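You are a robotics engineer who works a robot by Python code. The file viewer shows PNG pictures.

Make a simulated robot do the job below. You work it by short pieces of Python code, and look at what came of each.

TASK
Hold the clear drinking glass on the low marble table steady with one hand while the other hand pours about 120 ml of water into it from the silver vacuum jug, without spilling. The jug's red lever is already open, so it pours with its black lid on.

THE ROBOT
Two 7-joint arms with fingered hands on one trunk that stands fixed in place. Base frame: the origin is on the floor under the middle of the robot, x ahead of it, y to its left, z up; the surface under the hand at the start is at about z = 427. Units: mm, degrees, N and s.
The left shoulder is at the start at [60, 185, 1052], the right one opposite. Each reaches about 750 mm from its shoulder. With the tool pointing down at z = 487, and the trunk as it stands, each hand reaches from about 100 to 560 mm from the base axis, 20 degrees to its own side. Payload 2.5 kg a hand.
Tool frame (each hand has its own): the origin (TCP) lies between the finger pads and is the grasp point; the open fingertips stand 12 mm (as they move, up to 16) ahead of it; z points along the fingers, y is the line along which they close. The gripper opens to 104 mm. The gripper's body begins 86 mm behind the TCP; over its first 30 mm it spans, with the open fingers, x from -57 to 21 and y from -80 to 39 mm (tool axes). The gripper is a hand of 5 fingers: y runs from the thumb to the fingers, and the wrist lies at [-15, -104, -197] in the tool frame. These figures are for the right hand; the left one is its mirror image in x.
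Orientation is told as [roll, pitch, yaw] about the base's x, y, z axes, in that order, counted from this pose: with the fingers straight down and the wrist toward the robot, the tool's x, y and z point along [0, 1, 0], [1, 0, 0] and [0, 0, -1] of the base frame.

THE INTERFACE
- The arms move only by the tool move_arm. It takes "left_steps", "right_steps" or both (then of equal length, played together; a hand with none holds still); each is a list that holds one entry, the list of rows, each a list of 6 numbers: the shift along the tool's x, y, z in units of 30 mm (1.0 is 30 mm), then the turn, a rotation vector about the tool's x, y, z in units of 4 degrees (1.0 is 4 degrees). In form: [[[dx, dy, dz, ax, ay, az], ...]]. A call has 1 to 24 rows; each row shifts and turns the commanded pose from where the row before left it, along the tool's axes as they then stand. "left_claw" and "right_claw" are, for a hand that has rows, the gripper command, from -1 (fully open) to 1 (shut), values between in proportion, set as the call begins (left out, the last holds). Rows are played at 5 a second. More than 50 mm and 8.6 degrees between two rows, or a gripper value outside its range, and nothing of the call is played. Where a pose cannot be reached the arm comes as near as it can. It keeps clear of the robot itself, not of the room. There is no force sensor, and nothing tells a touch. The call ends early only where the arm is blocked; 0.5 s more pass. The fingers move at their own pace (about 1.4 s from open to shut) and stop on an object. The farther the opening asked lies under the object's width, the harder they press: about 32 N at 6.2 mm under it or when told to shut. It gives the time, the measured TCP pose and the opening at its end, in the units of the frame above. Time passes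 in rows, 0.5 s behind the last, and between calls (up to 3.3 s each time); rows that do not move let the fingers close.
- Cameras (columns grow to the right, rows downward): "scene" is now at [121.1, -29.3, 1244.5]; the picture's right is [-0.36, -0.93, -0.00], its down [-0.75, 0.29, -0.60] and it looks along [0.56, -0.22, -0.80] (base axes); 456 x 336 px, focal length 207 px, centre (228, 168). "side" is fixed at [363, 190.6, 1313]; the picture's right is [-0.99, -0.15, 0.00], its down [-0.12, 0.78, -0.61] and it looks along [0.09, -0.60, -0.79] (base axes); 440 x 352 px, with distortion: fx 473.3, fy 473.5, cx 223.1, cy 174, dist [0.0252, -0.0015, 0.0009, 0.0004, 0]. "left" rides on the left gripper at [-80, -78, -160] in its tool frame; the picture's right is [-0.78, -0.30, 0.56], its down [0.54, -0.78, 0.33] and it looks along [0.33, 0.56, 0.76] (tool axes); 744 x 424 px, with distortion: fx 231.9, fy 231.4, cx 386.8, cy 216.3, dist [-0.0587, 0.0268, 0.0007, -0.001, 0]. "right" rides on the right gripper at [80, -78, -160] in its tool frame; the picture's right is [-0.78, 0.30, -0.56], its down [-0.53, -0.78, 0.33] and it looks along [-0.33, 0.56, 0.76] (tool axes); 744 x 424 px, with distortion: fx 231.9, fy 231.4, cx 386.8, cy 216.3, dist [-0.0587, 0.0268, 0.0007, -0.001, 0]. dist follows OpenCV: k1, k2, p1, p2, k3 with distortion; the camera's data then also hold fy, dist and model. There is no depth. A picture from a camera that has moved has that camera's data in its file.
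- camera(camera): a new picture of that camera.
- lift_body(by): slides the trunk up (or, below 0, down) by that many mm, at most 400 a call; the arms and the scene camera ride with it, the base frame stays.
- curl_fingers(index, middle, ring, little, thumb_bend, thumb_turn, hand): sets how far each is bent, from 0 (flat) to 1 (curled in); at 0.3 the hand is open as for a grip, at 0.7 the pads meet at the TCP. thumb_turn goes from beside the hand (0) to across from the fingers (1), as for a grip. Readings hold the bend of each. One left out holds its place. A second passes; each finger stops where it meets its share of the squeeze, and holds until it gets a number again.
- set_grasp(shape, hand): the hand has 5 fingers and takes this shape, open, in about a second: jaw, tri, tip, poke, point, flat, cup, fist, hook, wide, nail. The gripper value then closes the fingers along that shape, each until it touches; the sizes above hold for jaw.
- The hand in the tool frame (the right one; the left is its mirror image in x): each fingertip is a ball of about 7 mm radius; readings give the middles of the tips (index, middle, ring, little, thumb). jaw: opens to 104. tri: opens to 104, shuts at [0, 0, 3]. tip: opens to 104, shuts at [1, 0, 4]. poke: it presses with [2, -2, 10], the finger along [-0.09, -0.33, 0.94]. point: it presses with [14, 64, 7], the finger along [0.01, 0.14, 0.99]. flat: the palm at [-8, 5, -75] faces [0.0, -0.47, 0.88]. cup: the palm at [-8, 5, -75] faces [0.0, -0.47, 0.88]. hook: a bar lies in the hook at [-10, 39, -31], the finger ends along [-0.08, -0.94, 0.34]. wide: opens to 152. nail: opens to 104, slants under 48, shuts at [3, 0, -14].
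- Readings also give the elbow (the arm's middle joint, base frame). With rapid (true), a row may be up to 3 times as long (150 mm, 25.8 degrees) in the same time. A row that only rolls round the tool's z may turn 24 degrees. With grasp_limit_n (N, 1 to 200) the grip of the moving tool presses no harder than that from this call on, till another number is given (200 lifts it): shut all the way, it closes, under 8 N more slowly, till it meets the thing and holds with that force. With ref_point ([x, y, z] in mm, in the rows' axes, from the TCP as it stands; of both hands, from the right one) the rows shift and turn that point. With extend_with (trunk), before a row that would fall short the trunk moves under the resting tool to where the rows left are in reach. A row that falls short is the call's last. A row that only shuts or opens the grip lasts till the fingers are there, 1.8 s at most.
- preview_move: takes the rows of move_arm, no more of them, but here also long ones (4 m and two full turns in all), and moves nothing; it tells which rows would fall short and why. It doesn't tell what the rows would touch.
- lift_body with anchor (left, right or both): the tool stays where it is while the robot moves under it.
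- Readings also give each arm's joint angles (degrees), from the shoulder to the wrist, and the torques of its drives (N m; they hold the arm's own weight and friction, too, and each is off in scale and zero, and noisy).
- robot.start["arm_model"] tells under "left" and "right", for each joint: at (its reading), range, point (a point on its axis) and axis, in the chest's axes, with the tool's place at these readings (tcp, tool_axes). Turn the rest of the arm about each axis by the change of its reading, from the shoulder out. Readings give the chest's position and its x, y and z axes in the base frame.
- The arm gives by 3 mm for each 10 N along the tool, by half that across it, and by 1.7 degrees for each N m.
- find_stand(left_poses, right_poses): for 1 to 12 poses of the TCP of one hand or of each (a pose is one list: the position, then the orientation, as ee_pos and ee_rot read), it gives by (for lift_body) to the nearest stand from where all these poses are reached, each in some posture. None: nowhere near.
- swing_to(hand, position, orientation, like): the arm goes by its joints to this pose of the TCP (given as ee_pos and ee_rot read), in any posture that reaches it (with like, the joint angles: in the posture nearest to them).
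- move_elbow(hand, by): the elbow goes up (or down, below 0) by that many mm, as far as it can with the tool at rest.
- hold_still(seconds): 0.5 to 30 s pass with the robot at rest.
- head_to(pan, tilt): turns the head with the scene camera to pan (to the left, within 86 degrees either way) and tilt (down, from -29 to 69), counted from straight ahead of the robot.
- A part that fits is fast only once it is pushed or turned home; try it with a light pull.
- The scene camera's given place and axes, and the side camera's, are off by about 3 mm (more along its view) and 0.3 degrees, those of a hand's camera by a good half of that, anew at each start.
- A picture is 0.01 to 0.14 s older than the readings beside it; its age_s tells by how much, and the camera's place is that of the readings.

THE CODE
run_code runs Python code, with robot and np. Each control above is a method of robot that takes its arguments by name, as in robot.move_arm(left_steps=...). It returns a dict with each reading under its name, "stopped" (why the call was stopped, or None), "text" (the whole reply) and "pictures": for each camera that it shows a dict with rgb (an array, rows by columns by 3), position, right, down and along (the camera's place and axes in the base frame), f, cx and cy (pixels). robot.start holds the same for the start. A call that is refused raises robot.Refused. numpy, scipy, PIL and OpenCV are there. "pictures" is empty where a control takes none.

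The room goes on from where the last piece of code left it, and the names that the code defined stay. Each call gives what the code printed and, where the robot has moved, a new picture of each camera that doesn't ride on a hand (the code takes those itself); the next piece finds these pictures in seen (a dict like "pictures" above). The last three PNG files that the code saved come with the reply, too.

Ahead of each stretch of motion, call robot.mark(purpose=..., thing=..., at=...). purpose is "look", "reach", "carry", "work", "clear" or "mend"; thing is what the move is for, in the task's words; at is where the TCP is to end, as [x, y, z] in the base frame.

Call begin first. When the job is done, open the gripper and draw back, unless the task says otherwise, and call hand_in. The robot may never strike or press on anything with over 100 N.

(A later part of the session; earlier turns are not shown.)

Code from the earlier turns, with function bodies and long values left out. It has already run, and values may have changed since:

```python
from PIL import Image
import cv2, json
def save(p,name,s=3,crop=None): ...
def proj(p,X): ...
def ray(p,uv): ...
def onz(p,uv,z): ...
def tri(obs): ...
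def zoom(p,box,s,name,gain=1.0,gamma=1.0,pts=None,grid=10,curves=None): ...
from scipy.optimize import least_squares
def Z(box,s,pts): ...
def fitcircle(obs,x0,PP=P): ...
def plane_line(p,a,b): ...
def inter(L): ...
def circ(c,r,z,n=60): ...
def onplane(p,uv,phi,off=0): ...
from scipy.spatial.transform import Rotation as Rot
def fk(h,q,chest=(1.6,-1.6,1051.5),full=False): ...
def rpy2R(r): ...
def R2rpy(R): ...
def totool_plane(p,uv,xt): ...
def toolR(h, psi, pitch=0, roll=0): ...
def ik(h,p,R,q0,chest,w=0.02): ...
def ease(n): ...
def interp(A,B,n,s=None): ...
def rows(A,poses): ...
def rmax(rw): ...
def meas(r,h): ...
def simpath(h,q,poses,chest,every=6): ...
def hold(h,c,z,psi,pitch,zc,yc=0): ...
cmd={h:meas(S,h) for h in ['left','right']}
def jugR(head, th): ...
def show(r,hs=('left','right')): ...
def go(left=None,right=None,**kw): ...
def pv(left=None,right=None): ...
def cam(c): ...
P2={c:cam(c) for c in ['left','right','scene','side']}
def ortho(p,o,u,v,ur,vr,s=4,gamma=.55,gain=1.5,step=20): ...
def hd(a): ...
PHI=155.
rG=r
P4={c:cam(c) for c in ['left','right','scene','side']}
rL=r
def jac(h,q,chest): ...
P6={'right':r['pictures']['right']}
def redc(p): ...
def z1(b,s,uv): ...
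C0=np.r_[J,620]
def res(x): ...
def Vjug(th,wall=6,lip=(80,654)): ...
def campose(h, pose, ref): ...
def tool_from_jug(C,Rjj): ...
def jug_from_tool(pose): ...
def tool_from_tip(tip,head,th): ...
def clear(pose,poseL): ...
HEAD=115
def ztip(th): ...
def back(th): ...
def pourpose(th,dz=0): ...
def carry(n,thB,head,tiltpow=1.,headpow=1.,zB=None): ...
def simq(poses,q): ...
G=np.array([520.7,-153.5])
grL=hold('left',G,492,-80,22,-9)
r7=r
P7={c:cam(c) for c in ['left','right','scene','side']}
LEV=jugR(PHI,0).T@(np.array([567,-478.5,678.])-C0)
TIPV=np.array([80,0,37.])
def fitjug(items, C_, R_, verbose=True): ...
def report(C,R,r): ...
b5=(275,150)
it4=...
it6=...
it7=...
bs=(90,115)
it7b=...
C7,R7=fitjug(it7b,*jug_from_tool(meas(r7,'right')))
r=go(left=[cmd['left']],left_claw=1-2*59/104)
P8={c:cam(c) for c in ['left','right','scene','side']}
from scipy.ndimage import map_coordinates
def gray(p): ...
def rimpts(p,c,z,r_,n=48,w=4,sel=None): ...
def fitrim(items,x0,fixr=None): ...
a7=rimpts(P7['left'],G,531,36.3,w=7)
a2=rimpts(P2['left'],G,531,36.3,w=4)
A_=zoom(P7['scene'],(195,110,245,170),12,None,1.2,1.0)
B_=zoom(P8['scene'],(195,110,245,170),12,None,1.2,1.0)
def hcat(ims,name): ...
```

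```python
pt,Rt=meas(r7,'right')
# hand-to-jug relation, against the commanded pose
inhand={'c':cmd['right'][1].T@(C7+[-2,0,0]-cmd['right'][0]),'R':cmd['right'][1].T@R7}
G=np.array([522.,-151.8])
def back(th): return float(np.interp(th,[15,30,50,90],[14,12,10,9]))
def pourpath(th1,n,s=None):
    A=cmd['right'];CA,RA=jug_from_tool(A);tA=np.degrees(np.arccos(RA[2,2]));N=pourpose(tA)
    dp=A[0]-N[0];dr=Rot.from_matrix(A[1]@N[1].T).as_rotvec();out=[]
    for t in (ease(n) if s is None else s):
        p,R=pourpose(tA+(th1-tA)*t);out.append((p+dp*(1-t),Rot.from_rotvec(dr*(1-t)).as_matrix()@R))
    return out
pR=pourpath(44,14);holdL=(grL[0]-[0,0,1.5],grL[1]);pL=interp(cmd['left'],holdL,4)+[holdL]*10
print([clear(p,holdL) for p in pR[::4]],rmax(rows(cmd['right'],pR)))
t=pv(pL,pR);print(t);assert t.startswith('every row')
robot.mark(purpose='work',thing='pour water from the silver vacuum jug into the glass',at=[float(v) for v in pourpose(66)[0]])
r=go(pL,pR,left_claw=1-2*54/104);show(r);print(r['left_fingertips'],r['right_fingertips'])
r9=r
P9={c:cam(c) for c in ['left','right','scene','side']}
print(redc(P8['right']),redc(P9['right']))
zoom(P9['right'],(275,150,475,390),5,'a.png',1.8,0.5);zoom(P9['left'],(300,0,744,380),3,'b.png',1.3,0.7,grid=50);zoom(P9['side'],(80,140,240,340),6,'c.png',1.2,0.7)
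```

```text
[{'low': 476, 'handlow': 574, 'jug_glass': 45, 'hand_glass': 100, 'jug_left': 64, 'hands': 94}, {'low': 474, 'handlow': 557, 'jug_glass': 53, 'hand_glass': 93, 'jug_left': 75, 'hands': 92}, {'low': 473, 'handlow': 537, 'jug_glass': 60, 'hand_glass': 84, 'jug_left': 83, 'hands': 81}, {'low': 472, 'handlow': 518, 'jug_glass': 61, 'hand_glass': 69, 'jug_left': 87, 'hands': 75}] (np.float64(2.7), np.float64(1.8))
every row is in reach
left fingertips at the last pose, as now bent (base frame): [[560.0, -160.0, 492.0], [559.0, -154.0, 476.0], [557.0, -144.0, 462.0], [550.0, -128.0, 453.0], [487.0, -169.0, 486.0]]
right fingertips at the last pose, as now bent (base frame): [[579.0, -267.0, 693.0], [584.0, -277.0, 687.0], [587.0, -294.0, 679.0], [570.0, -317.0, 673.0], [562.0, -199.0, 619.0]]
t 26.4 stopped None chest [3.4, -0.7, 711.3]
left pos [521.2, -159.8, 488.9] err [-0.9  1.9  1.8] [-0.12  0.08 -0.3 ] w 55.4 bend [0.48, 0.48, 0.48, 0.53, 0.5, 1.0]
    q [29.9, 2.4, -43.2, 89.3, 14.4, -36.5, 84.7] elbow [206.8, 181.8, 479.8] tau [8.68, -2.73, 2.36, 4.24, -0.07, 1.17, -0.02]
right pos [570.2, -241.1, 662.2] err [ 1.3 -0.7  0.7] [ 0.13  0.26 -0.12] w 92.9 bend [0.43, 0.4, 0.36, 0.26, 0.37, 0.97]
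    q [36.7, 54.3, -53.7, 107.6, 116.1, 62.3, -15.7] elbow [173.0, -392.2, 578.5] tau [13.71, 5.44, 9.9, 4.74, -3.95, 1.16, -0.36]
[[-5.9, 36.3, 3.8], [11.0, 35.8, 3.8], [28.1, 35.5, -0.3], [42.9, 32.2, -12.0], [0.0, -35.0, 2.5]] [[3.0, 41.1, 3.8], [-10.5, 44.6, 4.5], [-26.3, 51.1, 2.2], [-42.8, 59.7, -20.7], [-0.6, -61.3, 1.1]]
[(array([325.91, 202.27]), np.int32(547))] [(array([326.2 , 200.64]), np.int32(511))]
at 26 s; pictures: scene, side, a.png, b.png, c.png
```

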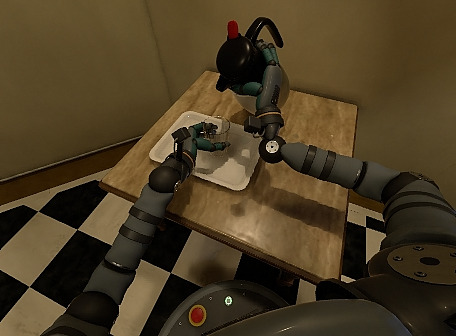

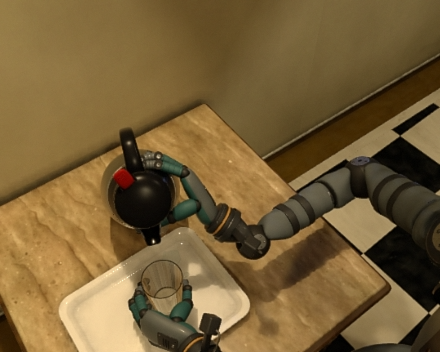

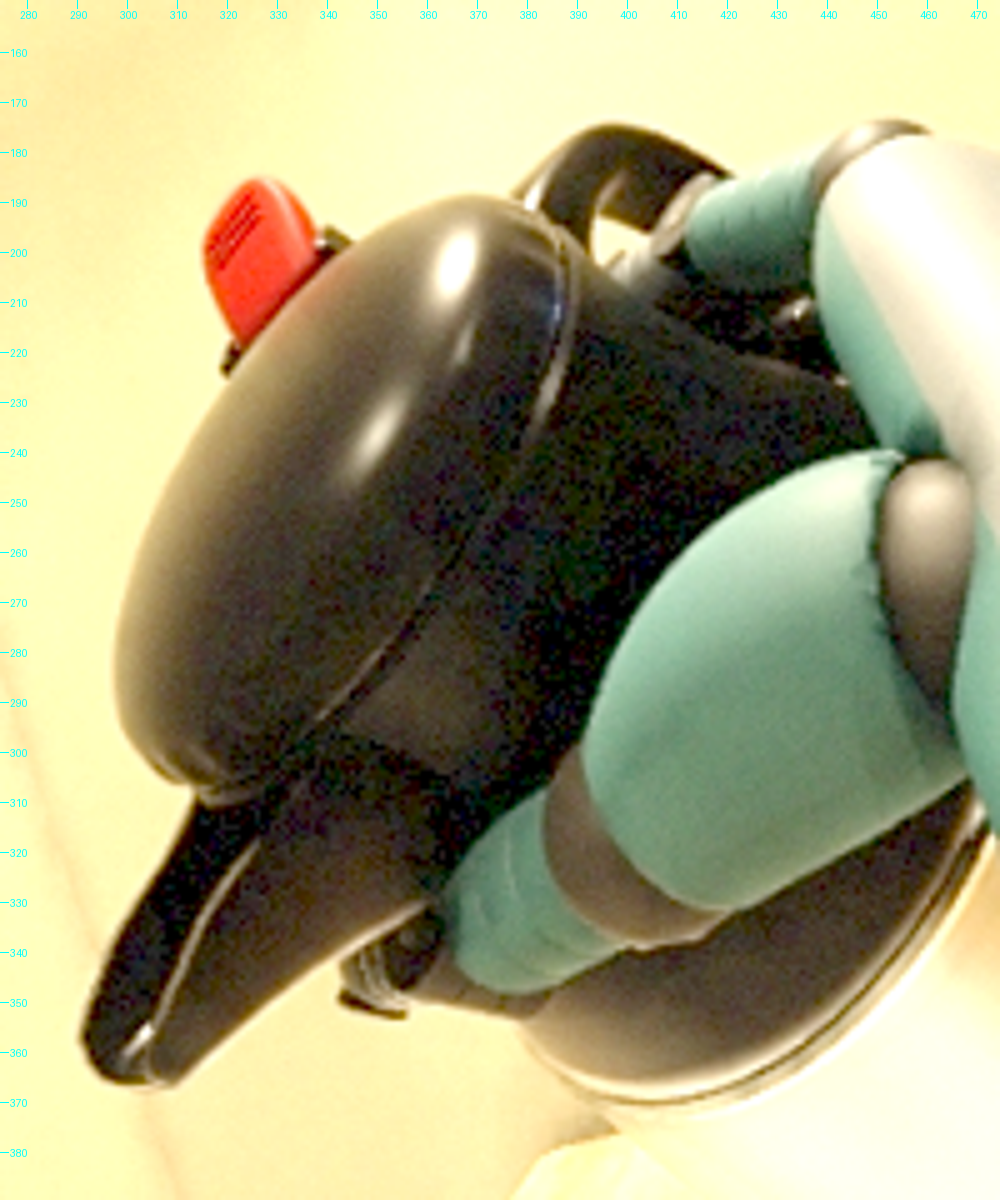

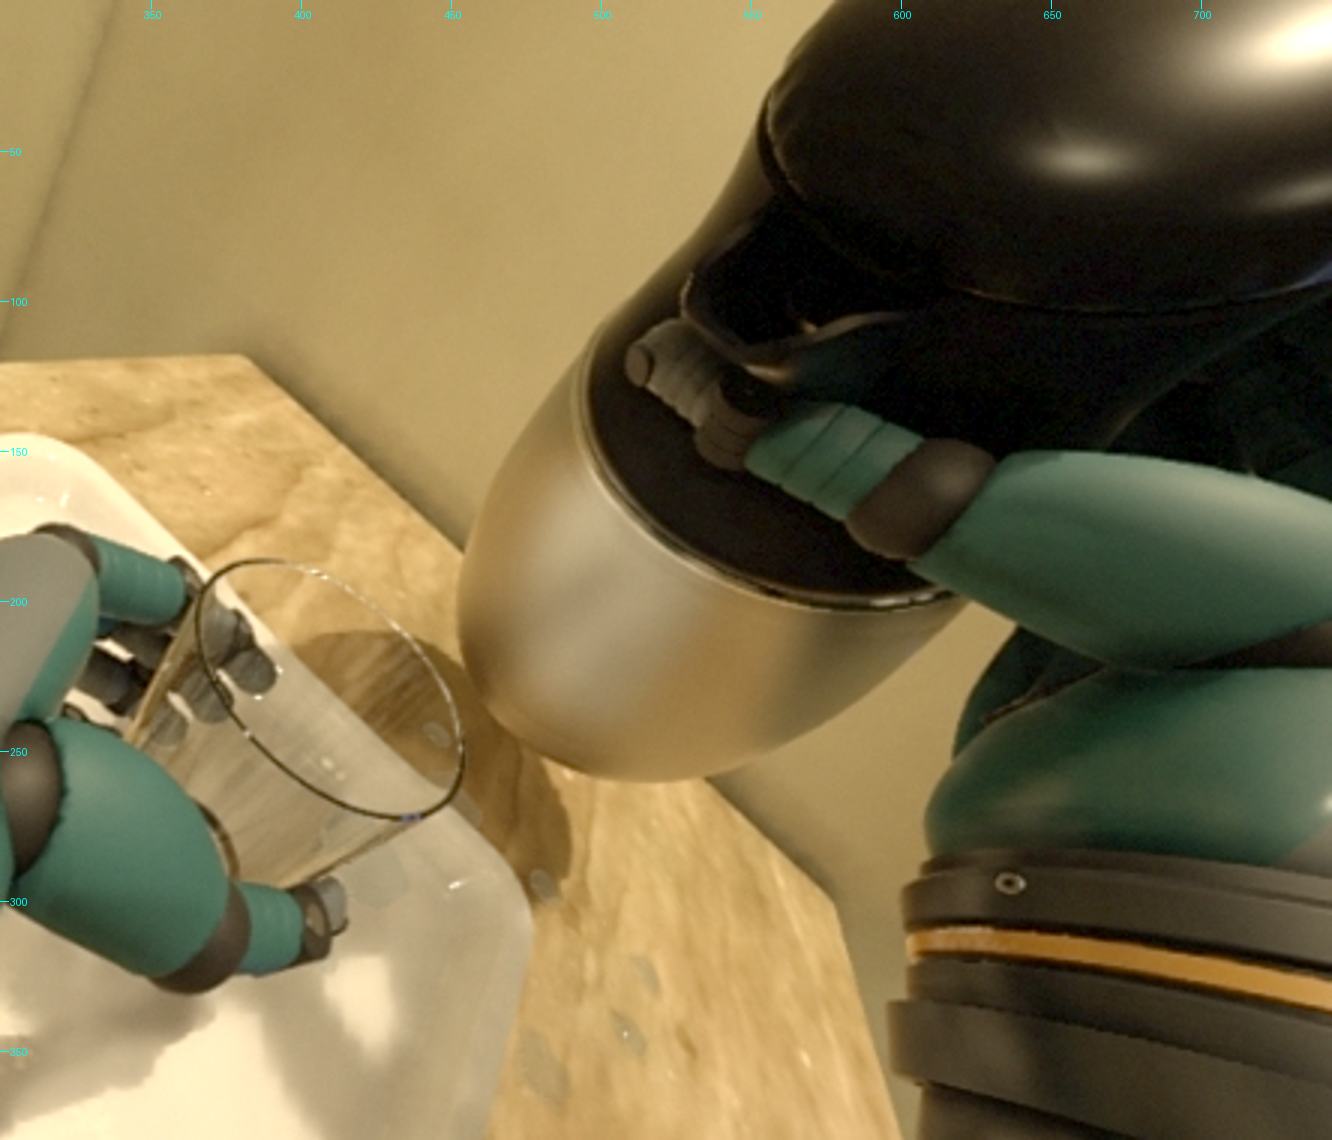

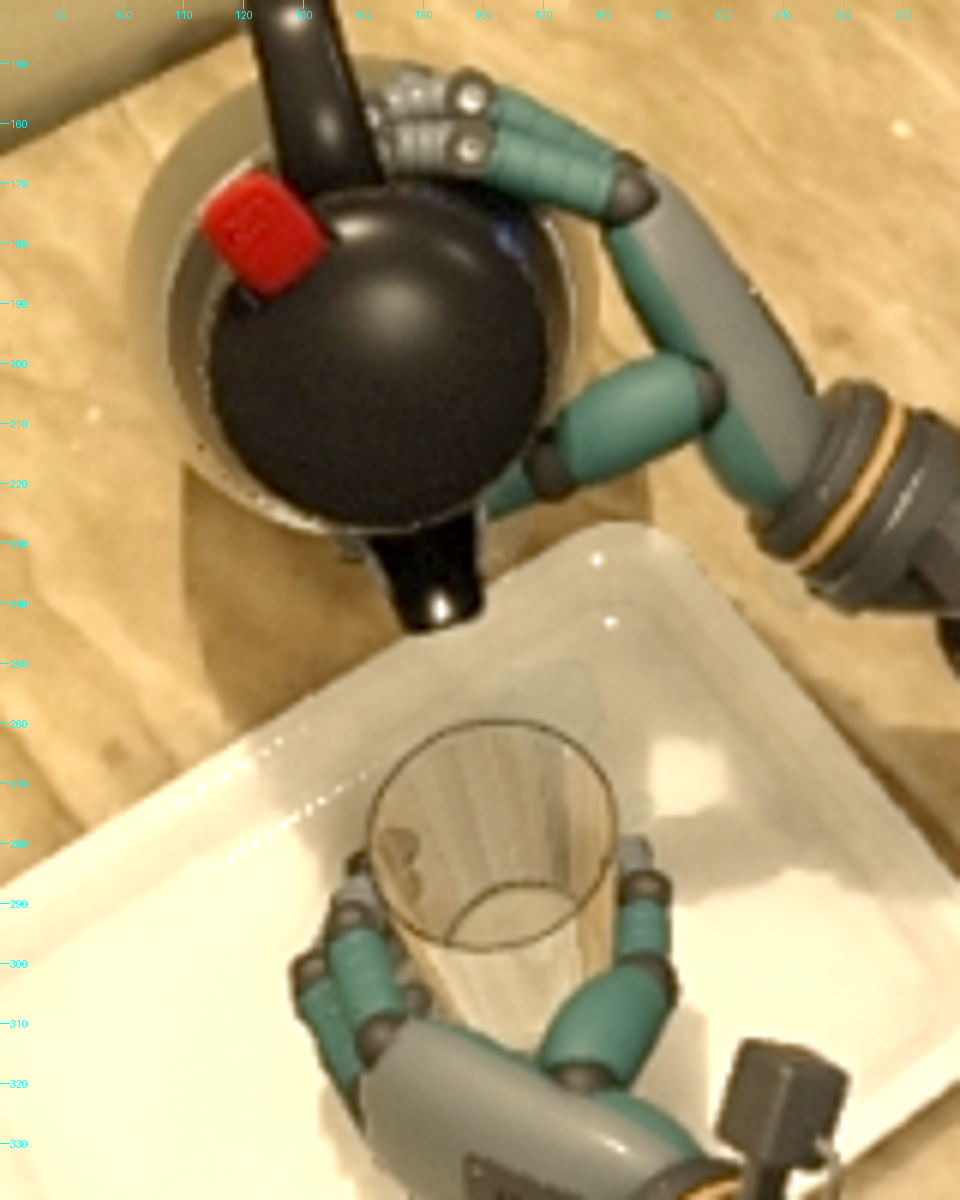

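```python
for nm,Q in(('7',P7),('8',P8),('9',P9)):
    a=rimpts(Q['left'],G,531,36.3,w=7);b=rimpts(Q['side'],G,533,36.3,w=3)
    print(nm,fitrim([(Q['left'],a)],[*G,531,36],36.0),fitrim([(Q['side'],b)],[*G,531,36],36.0),[np.round(cv2.fitEllipse(x.astype(np.float32))[0],2) for x in (a,b)],Q['left']['position'])
tipL=z1((300,0),3,(712,340));tipS=z1((80,140),6,(443,629))
print('tip',tri([(P9['left'],tipL),(P9['side'],tipS),(P9['right'],z1(b5,5,(113,1077)))]),tri([(P9['left'],tipL),(P9['right'],z1(b5,5,(113,1077)))]))
C,R=jug_from_tool(cmd['right']);print('expected',C+R@TIPV)
line=np.array([[*(G-hd(HEAD)[:2]*10),z] for z in range(440,630,5)])
zoom(P9['left'],(330,70,600,320),4,'a.png',1.3,0.7,pts=np.vstack([line,circ(G,36,532),circ(G,26,441),circ(G,26,433)]),grid=20)
zoom(P9['scene'],(180,20,300,180),7,'b.png',1.3,0.7,pts=line)
zoom(P9['right'],(0,150,450,424),3,'c.png',1.1,0.8,pts=line,grid=50)
```

```text
7 (array([ 518.88, -150.48,  533.11,   36.  ]), np.float64(0.1)) (array([ 523.36, -154.85,  537.53,   36.  ]), np.float64(0.15)) [array([413.25, 232.2 ]), array([162.55, 277.3 ])] [425.1 -55.5 622. ]
8 (array([ 520.48, -149.05,  532.95,   36.  ]), np.float64(0.11)) (array([ 524.96, -153.7 ,  536.99,   36.  ]), np.float64(0.2)) [array([410.56, 230.44]), array([161.75, 278.06])] [425.4 -55.8 622.2]
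9 (array([ 520.67, -147.86,  532.92,   36.  ]), np.float64(0.18)) (array([ 524.73, -151.54,  538.34,   36.  ]), np.float64(0.17)) [array([409.78, 229.48]), array([161.5 , 278.72])] [425.3 -55.7 621.7]
tip (array([ 530.7, -164.3,  627.4]), [array([ 1.1, -4.9]), array([0.6, 2.4]), array([ 7.9, -4.7])]) (array([ 526. , -160.9,  626.6]), [array([ 1.8, -2.7]), array([1.3, 2.4])])
expected [ 525.89260295 -160.14771396  626.2386796 ]
at 26 s; pictures: a.png, b.png, c.png
```

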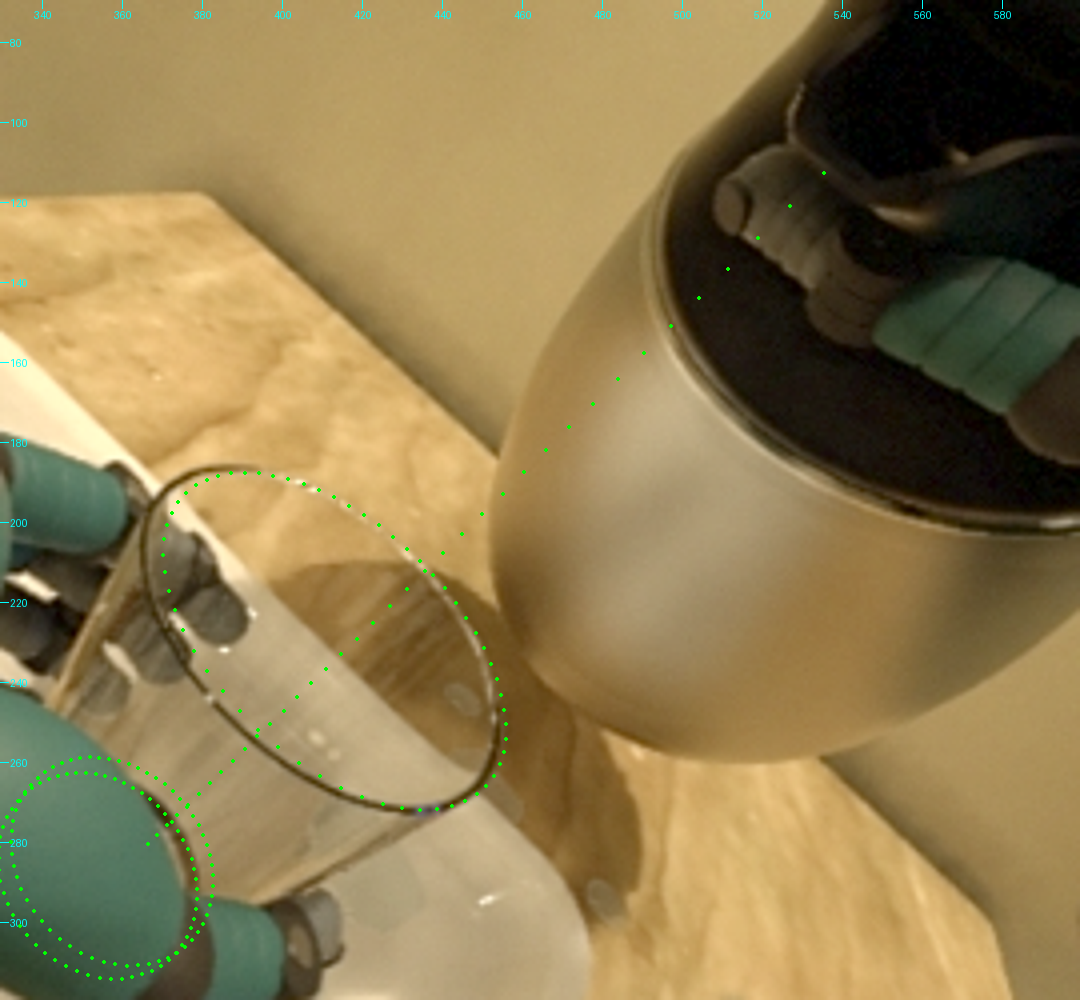

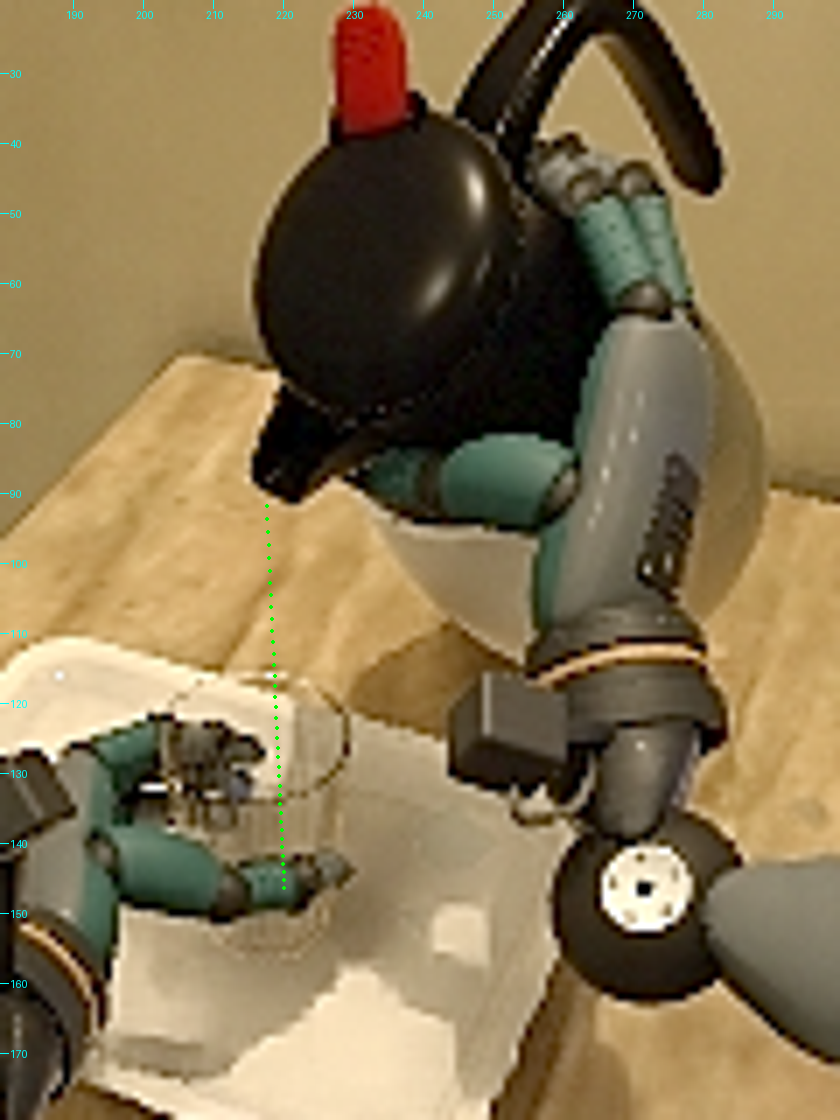

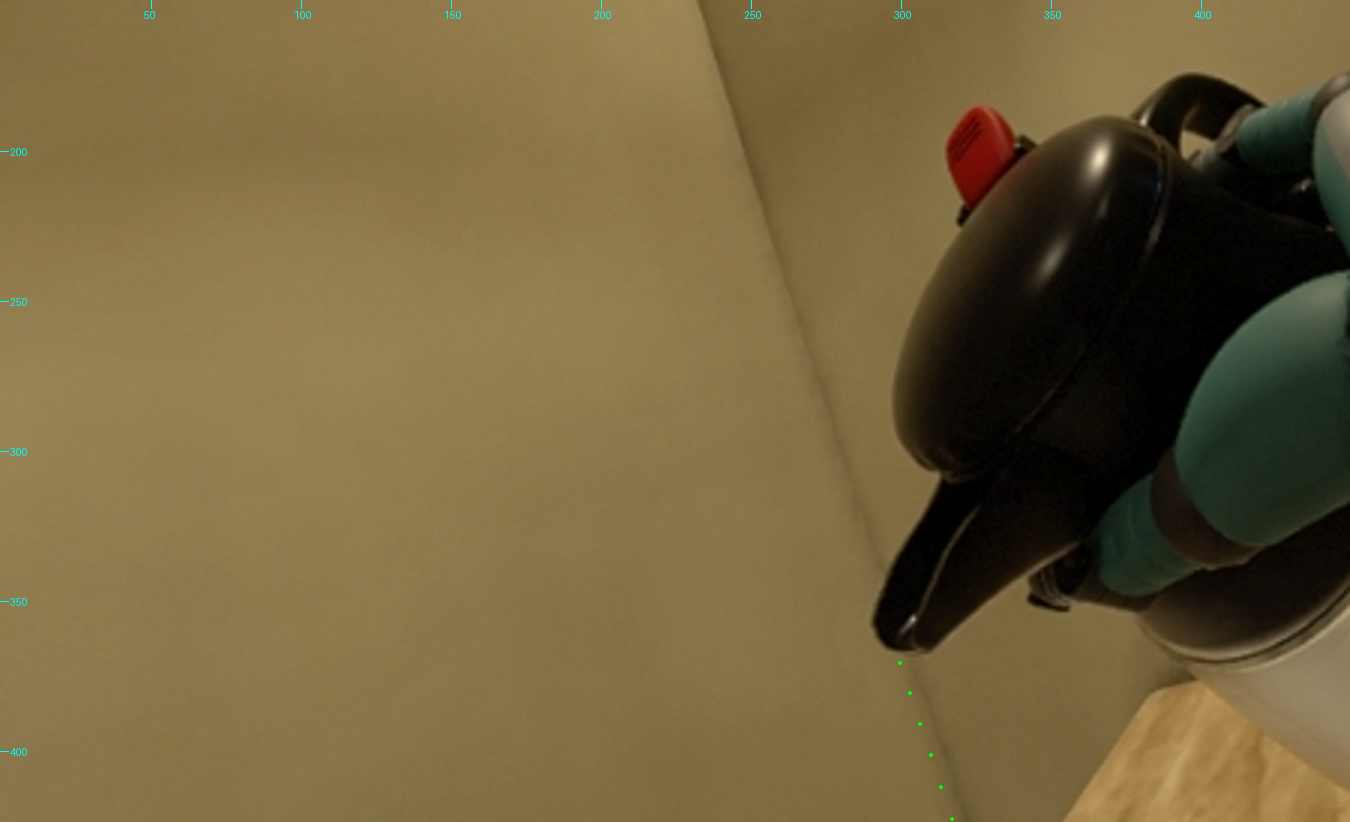

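```python
from scipy.ndimage import gaussian_filter, gaussian_laplace
G=np.array([520.8,-149.8])
def streamscore(p):
    C,R=jug_from_tool(cmd['right']);tip=C+R@TIPV
    g=gray(p);L=np.abs(gaussian_laplace(g,1.5))*2.25/gaussian_filter(g,4)
    t0=proj(p,tip)[0];d=proj(p,tip-[0,0,10])[0]-t0;d/=np.linalg.norm(d);n_=np.array([-d[1],d[0]])
    t0=np.array([298.,364.])
    a,b=np.meshgrid(np.arange(12,30),np.arange(-22,22));q=t0+a[...,None]*d+b[...,None]*n_
    v=map_coordinates(L,[q[...,1],q[...,0]],order=1,mode='nearest')
    return round(float(v.max(0).mean()),4)
def glassdiff(p,q):
    a=gaussian_filter(gray(p),.8);b=gaussian_filter(gray(q),.8);a=a-gaussian_filter(a,4);b=b-gaussian_filter(b,4)
    return round(float(np.abs(a-b)[250:292,366:400].max()),1)
print(streamscore(P9['right']))
HIST=[(44,r9,P9)]
def step(th,n=3,cams=('right','left'),s=None):
    r=go(right=pourpath(th,n,np.arange(1,n+1)/n if s is None else s));Q={c:cam(c) for c in cams}
    sc=streamscore(Q['right']);gd=glassdiff(Q['left'],HIST[-1][2]['left']);HIST.append((th,r,Q))
    print('th',th,'t',r['t'],r['stopped'],'score',sc,'glass',gd,'w',r['right_gripper_width'],'elbow',r['right_elbow'],'lever',redc(Q['right'])[0][0],'err',(meas(r,'right')[0]-cmd['right'][0]).round(1))
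    return sc,gd
for th in (48,51,54):
    sc,gd=step(th)
    if sc>0.025 or gd>12:break
def review(k):
    hcat([zoom(Q['right'],(250,280,370,424),4,None,1.5,0.6,grid=50) for _,_,Q in HIST[-k:]],'a.png')
    zoom(HIST[-1][2]['left'],(330,100,580,330),4,'b.png',1.3,0.8,grid=20)
review(3)
```

```text
0.038
th 48 t 27.5 None score 0.0365 glass 6.0 w 92.1 elbow [168.8, -393.8, 578.9] lever [326.18 200.29] err [1.  0.9 1.6]
at 27 s; pictures: scene, side, a.png, b.png
```

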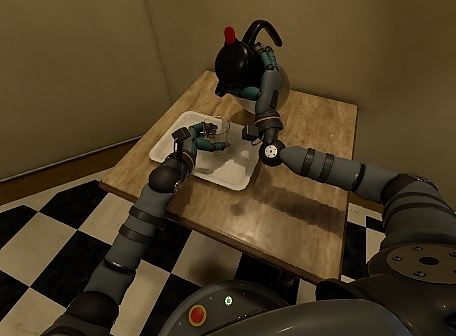

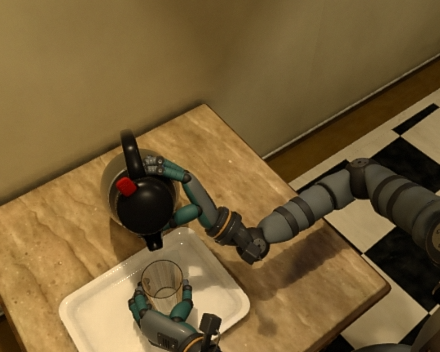

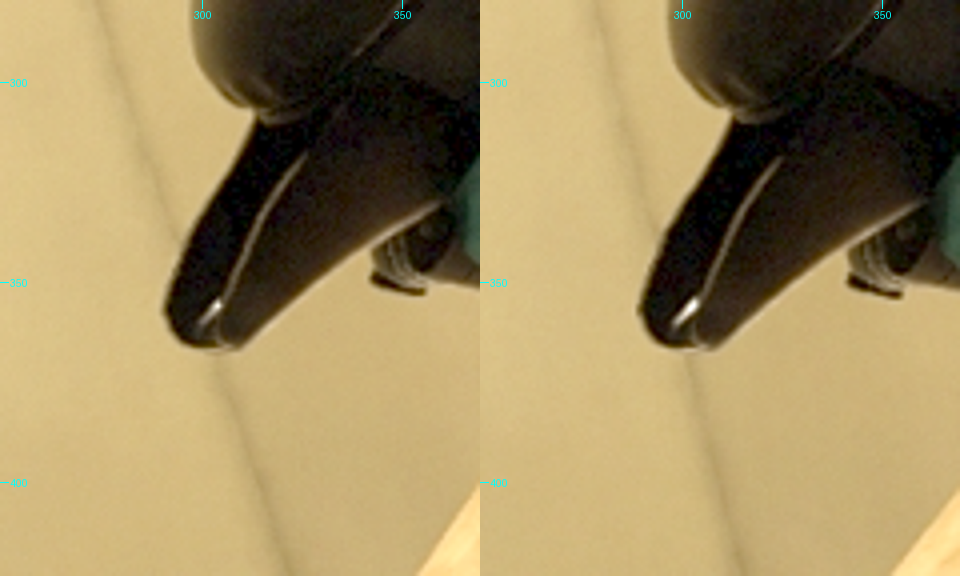

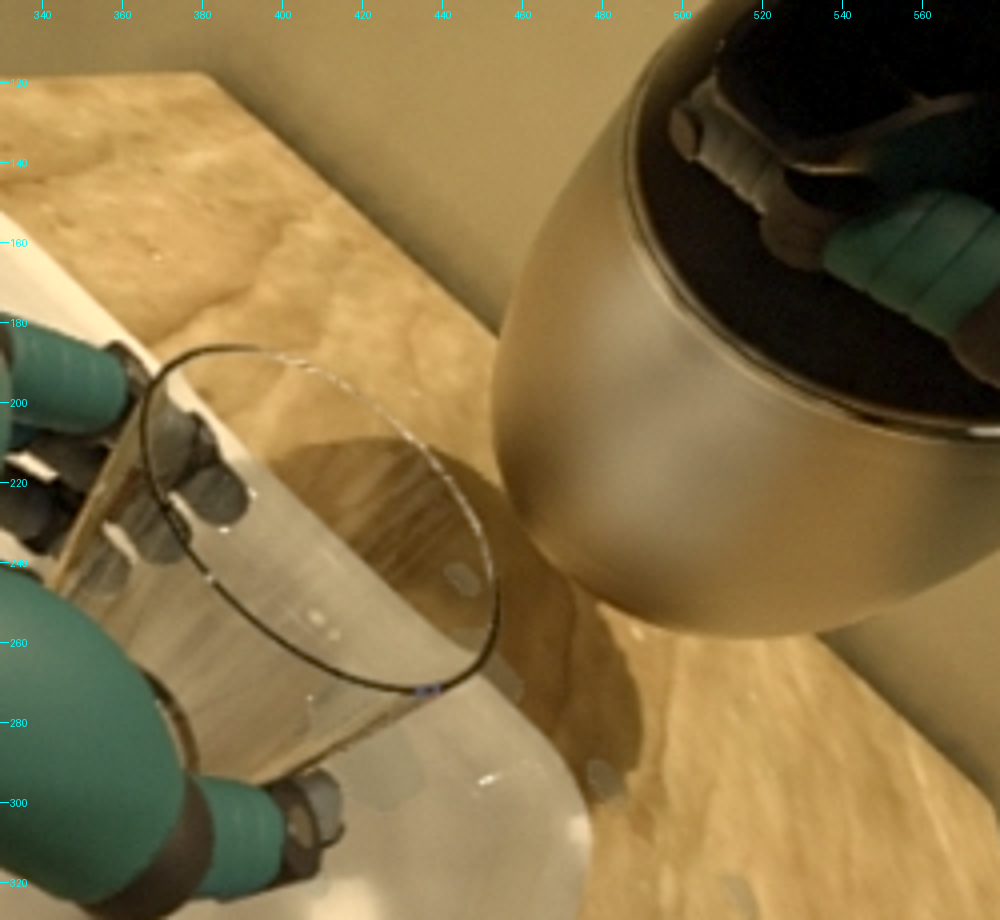

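```python
for th in (51,54,56.5):
    sc,gd=step(th)
    if sc>0.046 or gd>12:break
review(3)
```

```text
th 51 t 28.3 None score 0.0414 glass 4.6 w 92.2 elbow [171.1, -394.3, 576.2] lever [326.12 200.1 ] err [0.2 0.4 1.3]
th 54 t 29.3 None score 0.0435 glass 4.9 w 92.1 elbow [174.3, -393.1, 574.6] lever [325.93 199.94] err [1.5 0.7 1.1]
th 56.5 t 30.2 None score 0.0362 glass 2.5 w 92.1 elbow [174.3, -393.1, 574.6] lever [326.02 199.86] err [ 0.6 -0.3  1. ]
at 30 s; pictures: scene, side, a.png, b.png
```

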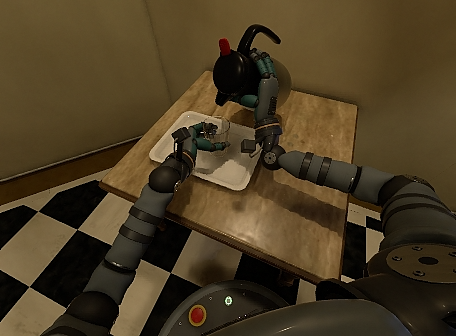

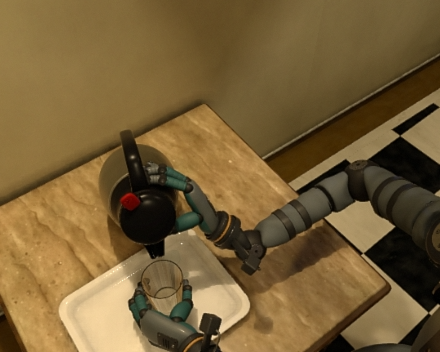

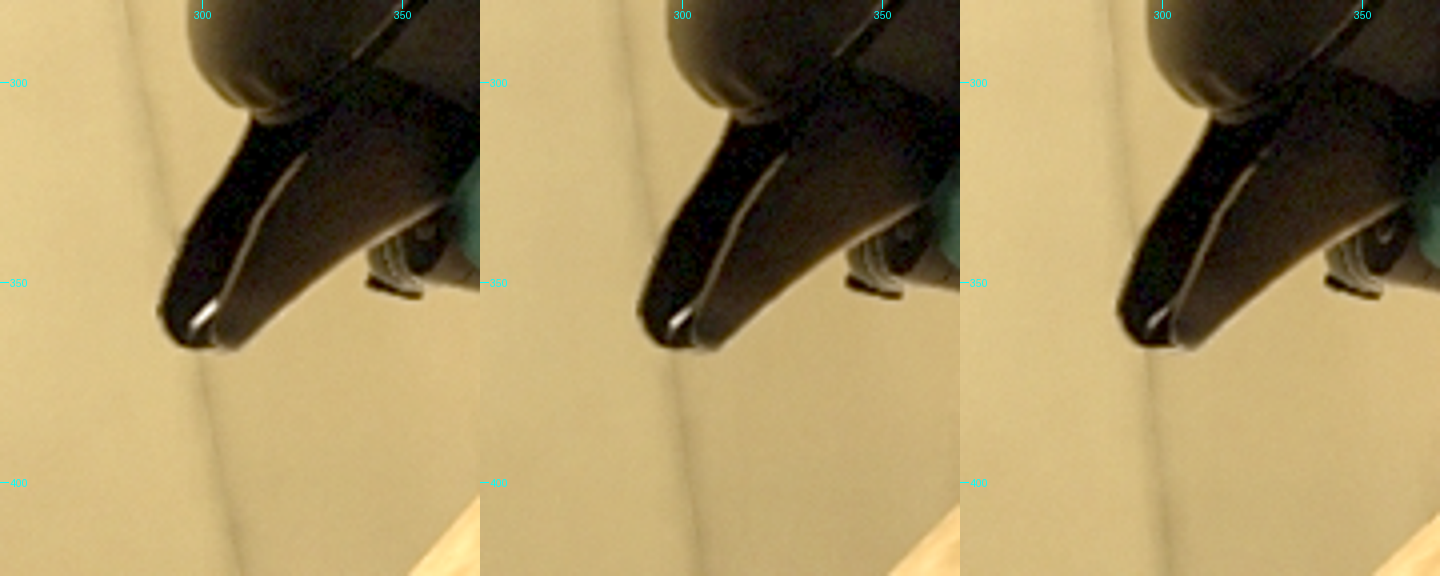

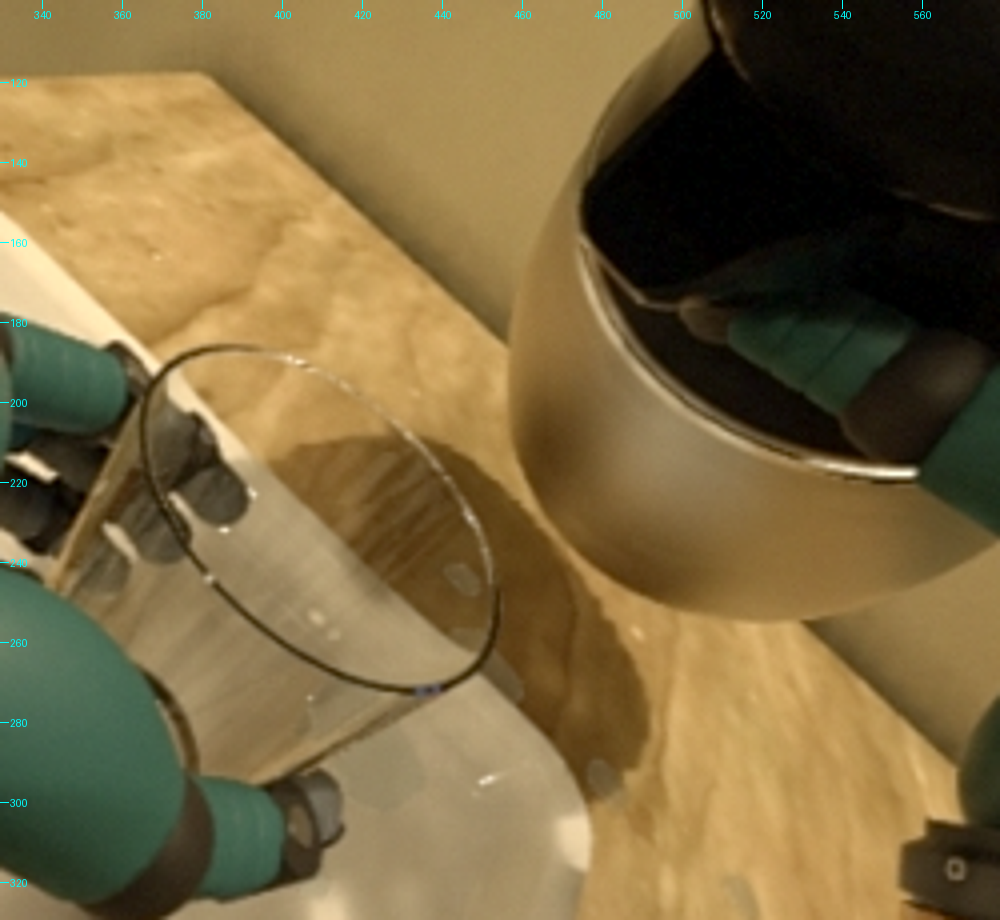

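```python
for th in (58.5,60.5,62.5,64.5):
    sc,gd=step(th,2)
    if sc>0.05 or gd>10:break
review(3)
```

```text
th 58.5 t 31.1 None score 0.0493 glass 2.9 w 92.1 elbow [174.3, -393.1, 574.6] lever [325.83 200.3 ] err [ 0.2 -0.8  1. ]
th 60.5 t 32.0 None score 0.0404 glass 8.9 w 92.0 elbow [169.4, -392.3, 574.0] lever [325.74 200.4 ] err [ 1.1 -0.1  1.4]
th 62.5 t 32.8 None score 0.0445 glass 8.7 w 91.6 elbow [172.3, -390.3, 572.5] lever [325.59 200.9 ] err [ 2.8 -0.6  2. ]
th 64.5 t 33.7 None score 0.0558 glass 4.2 w 91.6 elbow [171.9, -390.4, 573.5] lever [325.5  201.04] err [ 1.  -0.   1.8]
at 34 s; pictures: scene, side, a.png, b.png
```

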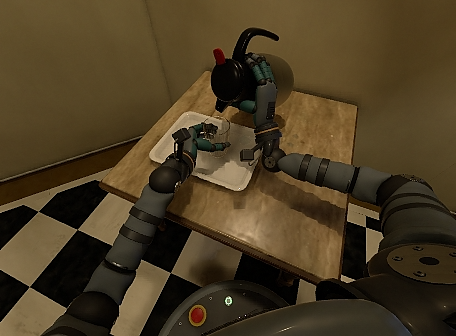

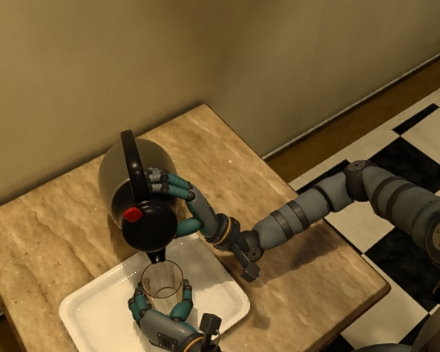

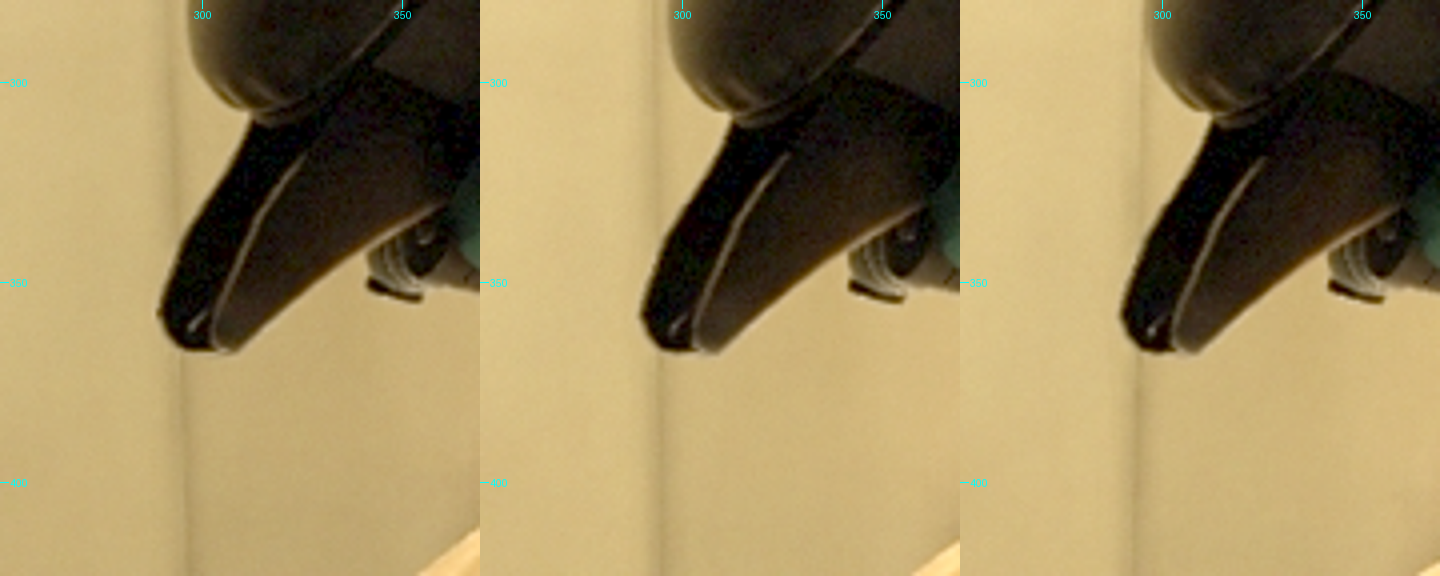

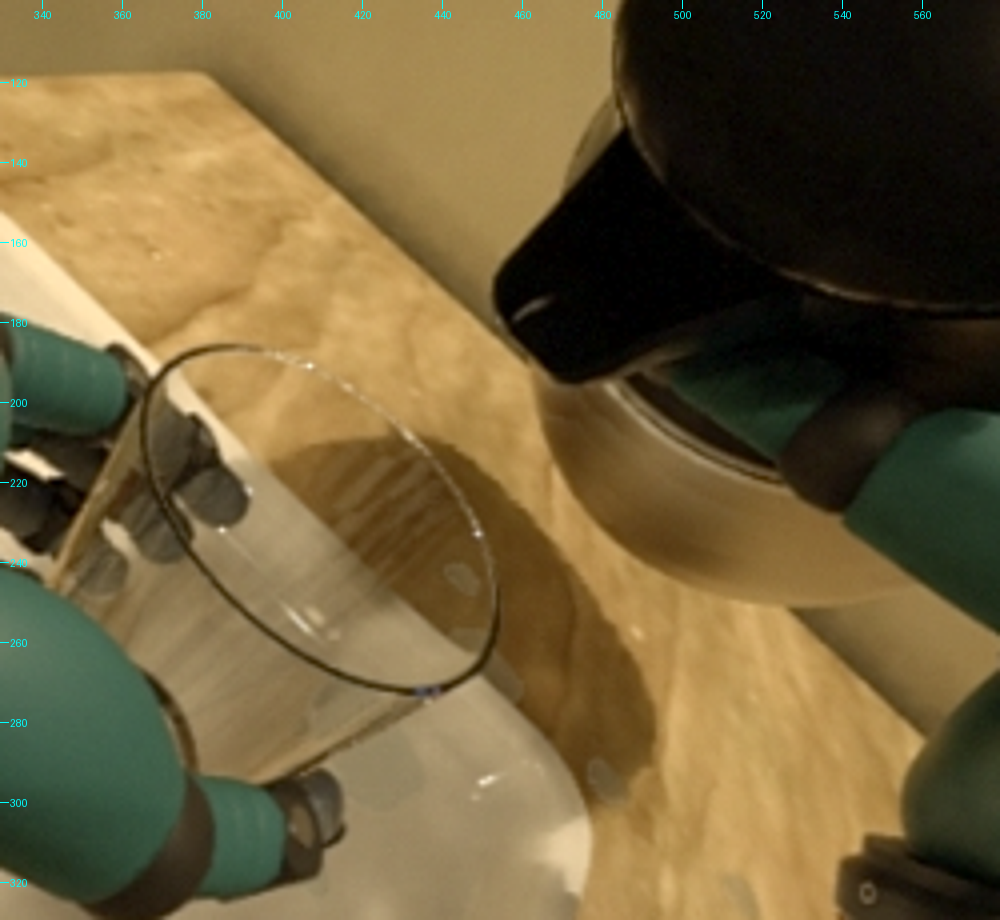

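```python
for th in (66.5,68.5,70.5):
    sc,gd=step(th,2)
    if sc>0.068 or gd>11:break
review(3)
r=HIST[-1][1];print(fk('right',r['right_joint angles'],r['chest position'],True)[2][5].round(),r['right_fingertips'],r['right_joint angles'])
```

```text
th 66.5 t 34.5 None score 0.0416 glass 6.4 w 91.5 elbow [167.4, -394.3, 576.5] lever [325.38 201.06] err [0.7 0.9 2. ]
th 68.5 t 35.2 None score 0.0393 glass 2.7 w 91.5 elbow [167.4, -394.3, 576.5] lever [325.32 200.95] err [1.7 1.2 0.7]
th 70.5 t 35.8 None score 0.039 glass 2.2 w 91.5 elbow [172.1, -393.9, 577.9] lever [325.16 200.94] err [2.5 0.2 1. ]
[ 380. -255.  510.] [[1.4, 40.6, 3.2], [-10.0, 43.9, 5.1], [-26.0, 50.3, 1.0], [-41.4, 57.0, -20.6], [0.8, -62.7, 0.3]] [37.0, 53.5, -61.4, 95.3, 85.9, 63.7, -9.8]
at 36 s; pictures: scene, side, a.png, b.png
```

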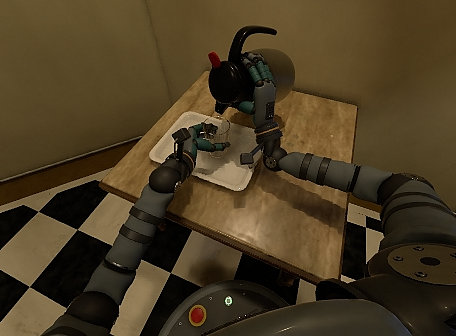

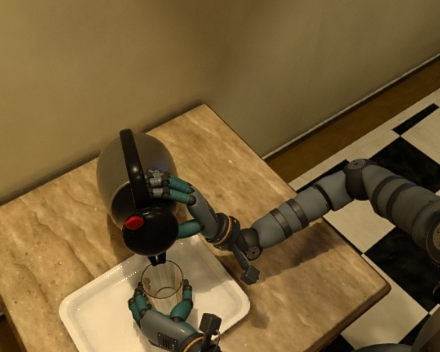

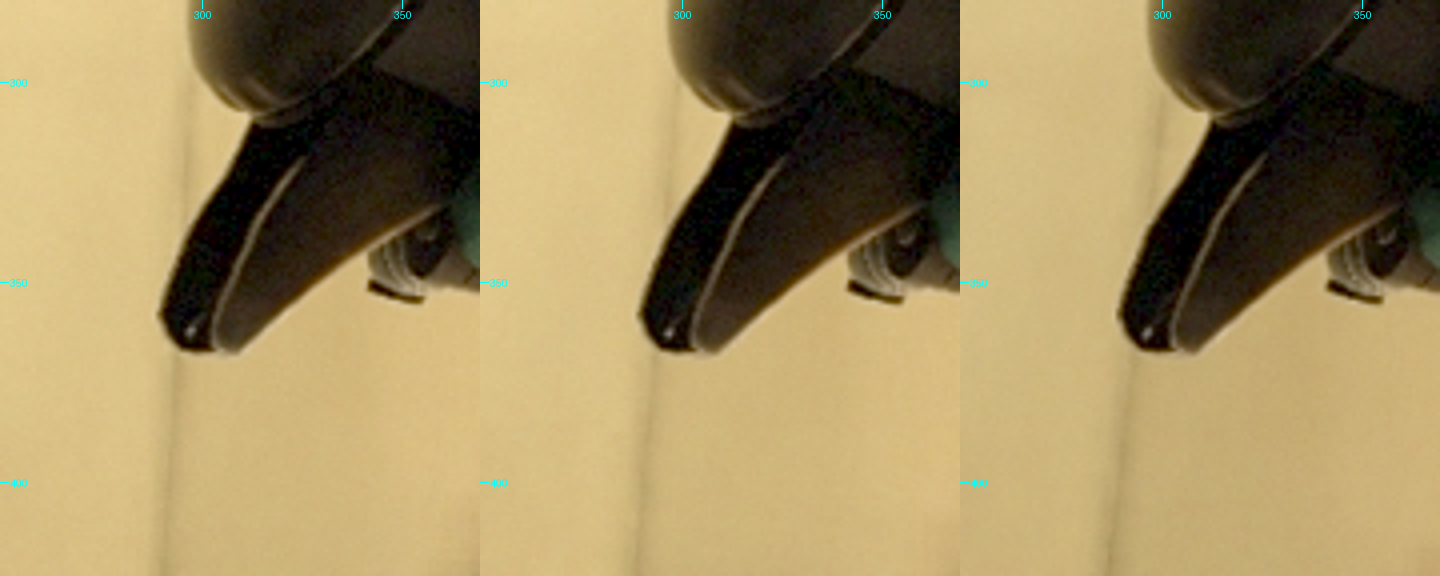

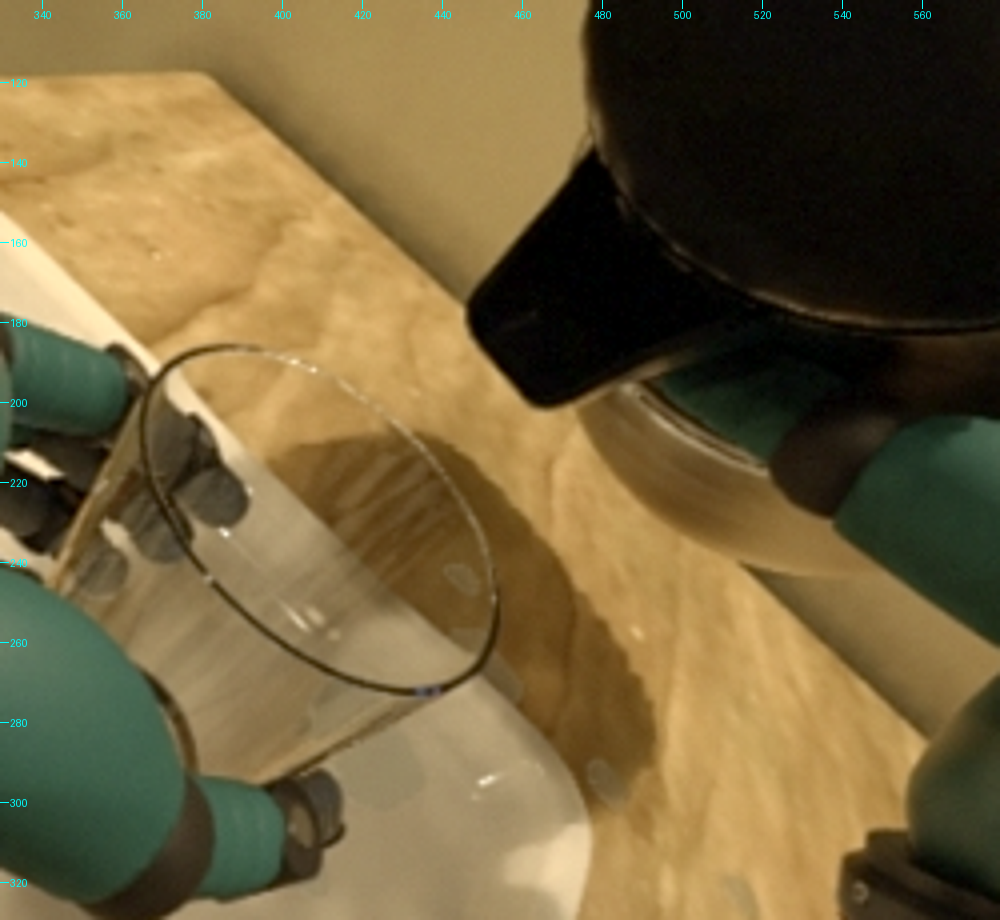

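```python
for th in (72.5,74.5,76.5):
    sc,gd=step(th,2)
    if sc>0.065 or gd>10:break
review(3)
r=HIST[-1][1];print(fk('right',r['right_joint angles'],r['chest position'],True)[2][5].round(),r['right_fingertips'],r['right_joint angles'])
```

```text
th 72.5 t 36.5 None score 0.0422 glass 3.8 w 91.5 elbow [174.6, -392.5, 580.1] lever [325.21 201.05] err [-0.8  0.8  2.3]
th 74.5 t 37.2 None score 0.0415 glass 3.9 w 91.5 elbow [170.9, -391.7, 581.6] lever [325.22 200.94] err [1.4 0.3 2.3]
th 76.5 t 38.1 None score 0.0406 glass 3.9 w 92.8 elbow [172.7, -392.7, 581.7] lever [324.85 201.14] err [1.4 0.5 1.4]
[ 383. -262.  512.] [[1.4, 40.6, 3.2], [-9.5, 43.6, 5.3], [-25.5, 50.2, 2.1], [-43.3, 58.7, -19.8], [0.8, -62.7, 0.3]] [38.1, 54.2, -62.2, 94.4, 81.3, 63.1, -10.5]
at 38 s; pictures: scene, side, a.png, b.png
```

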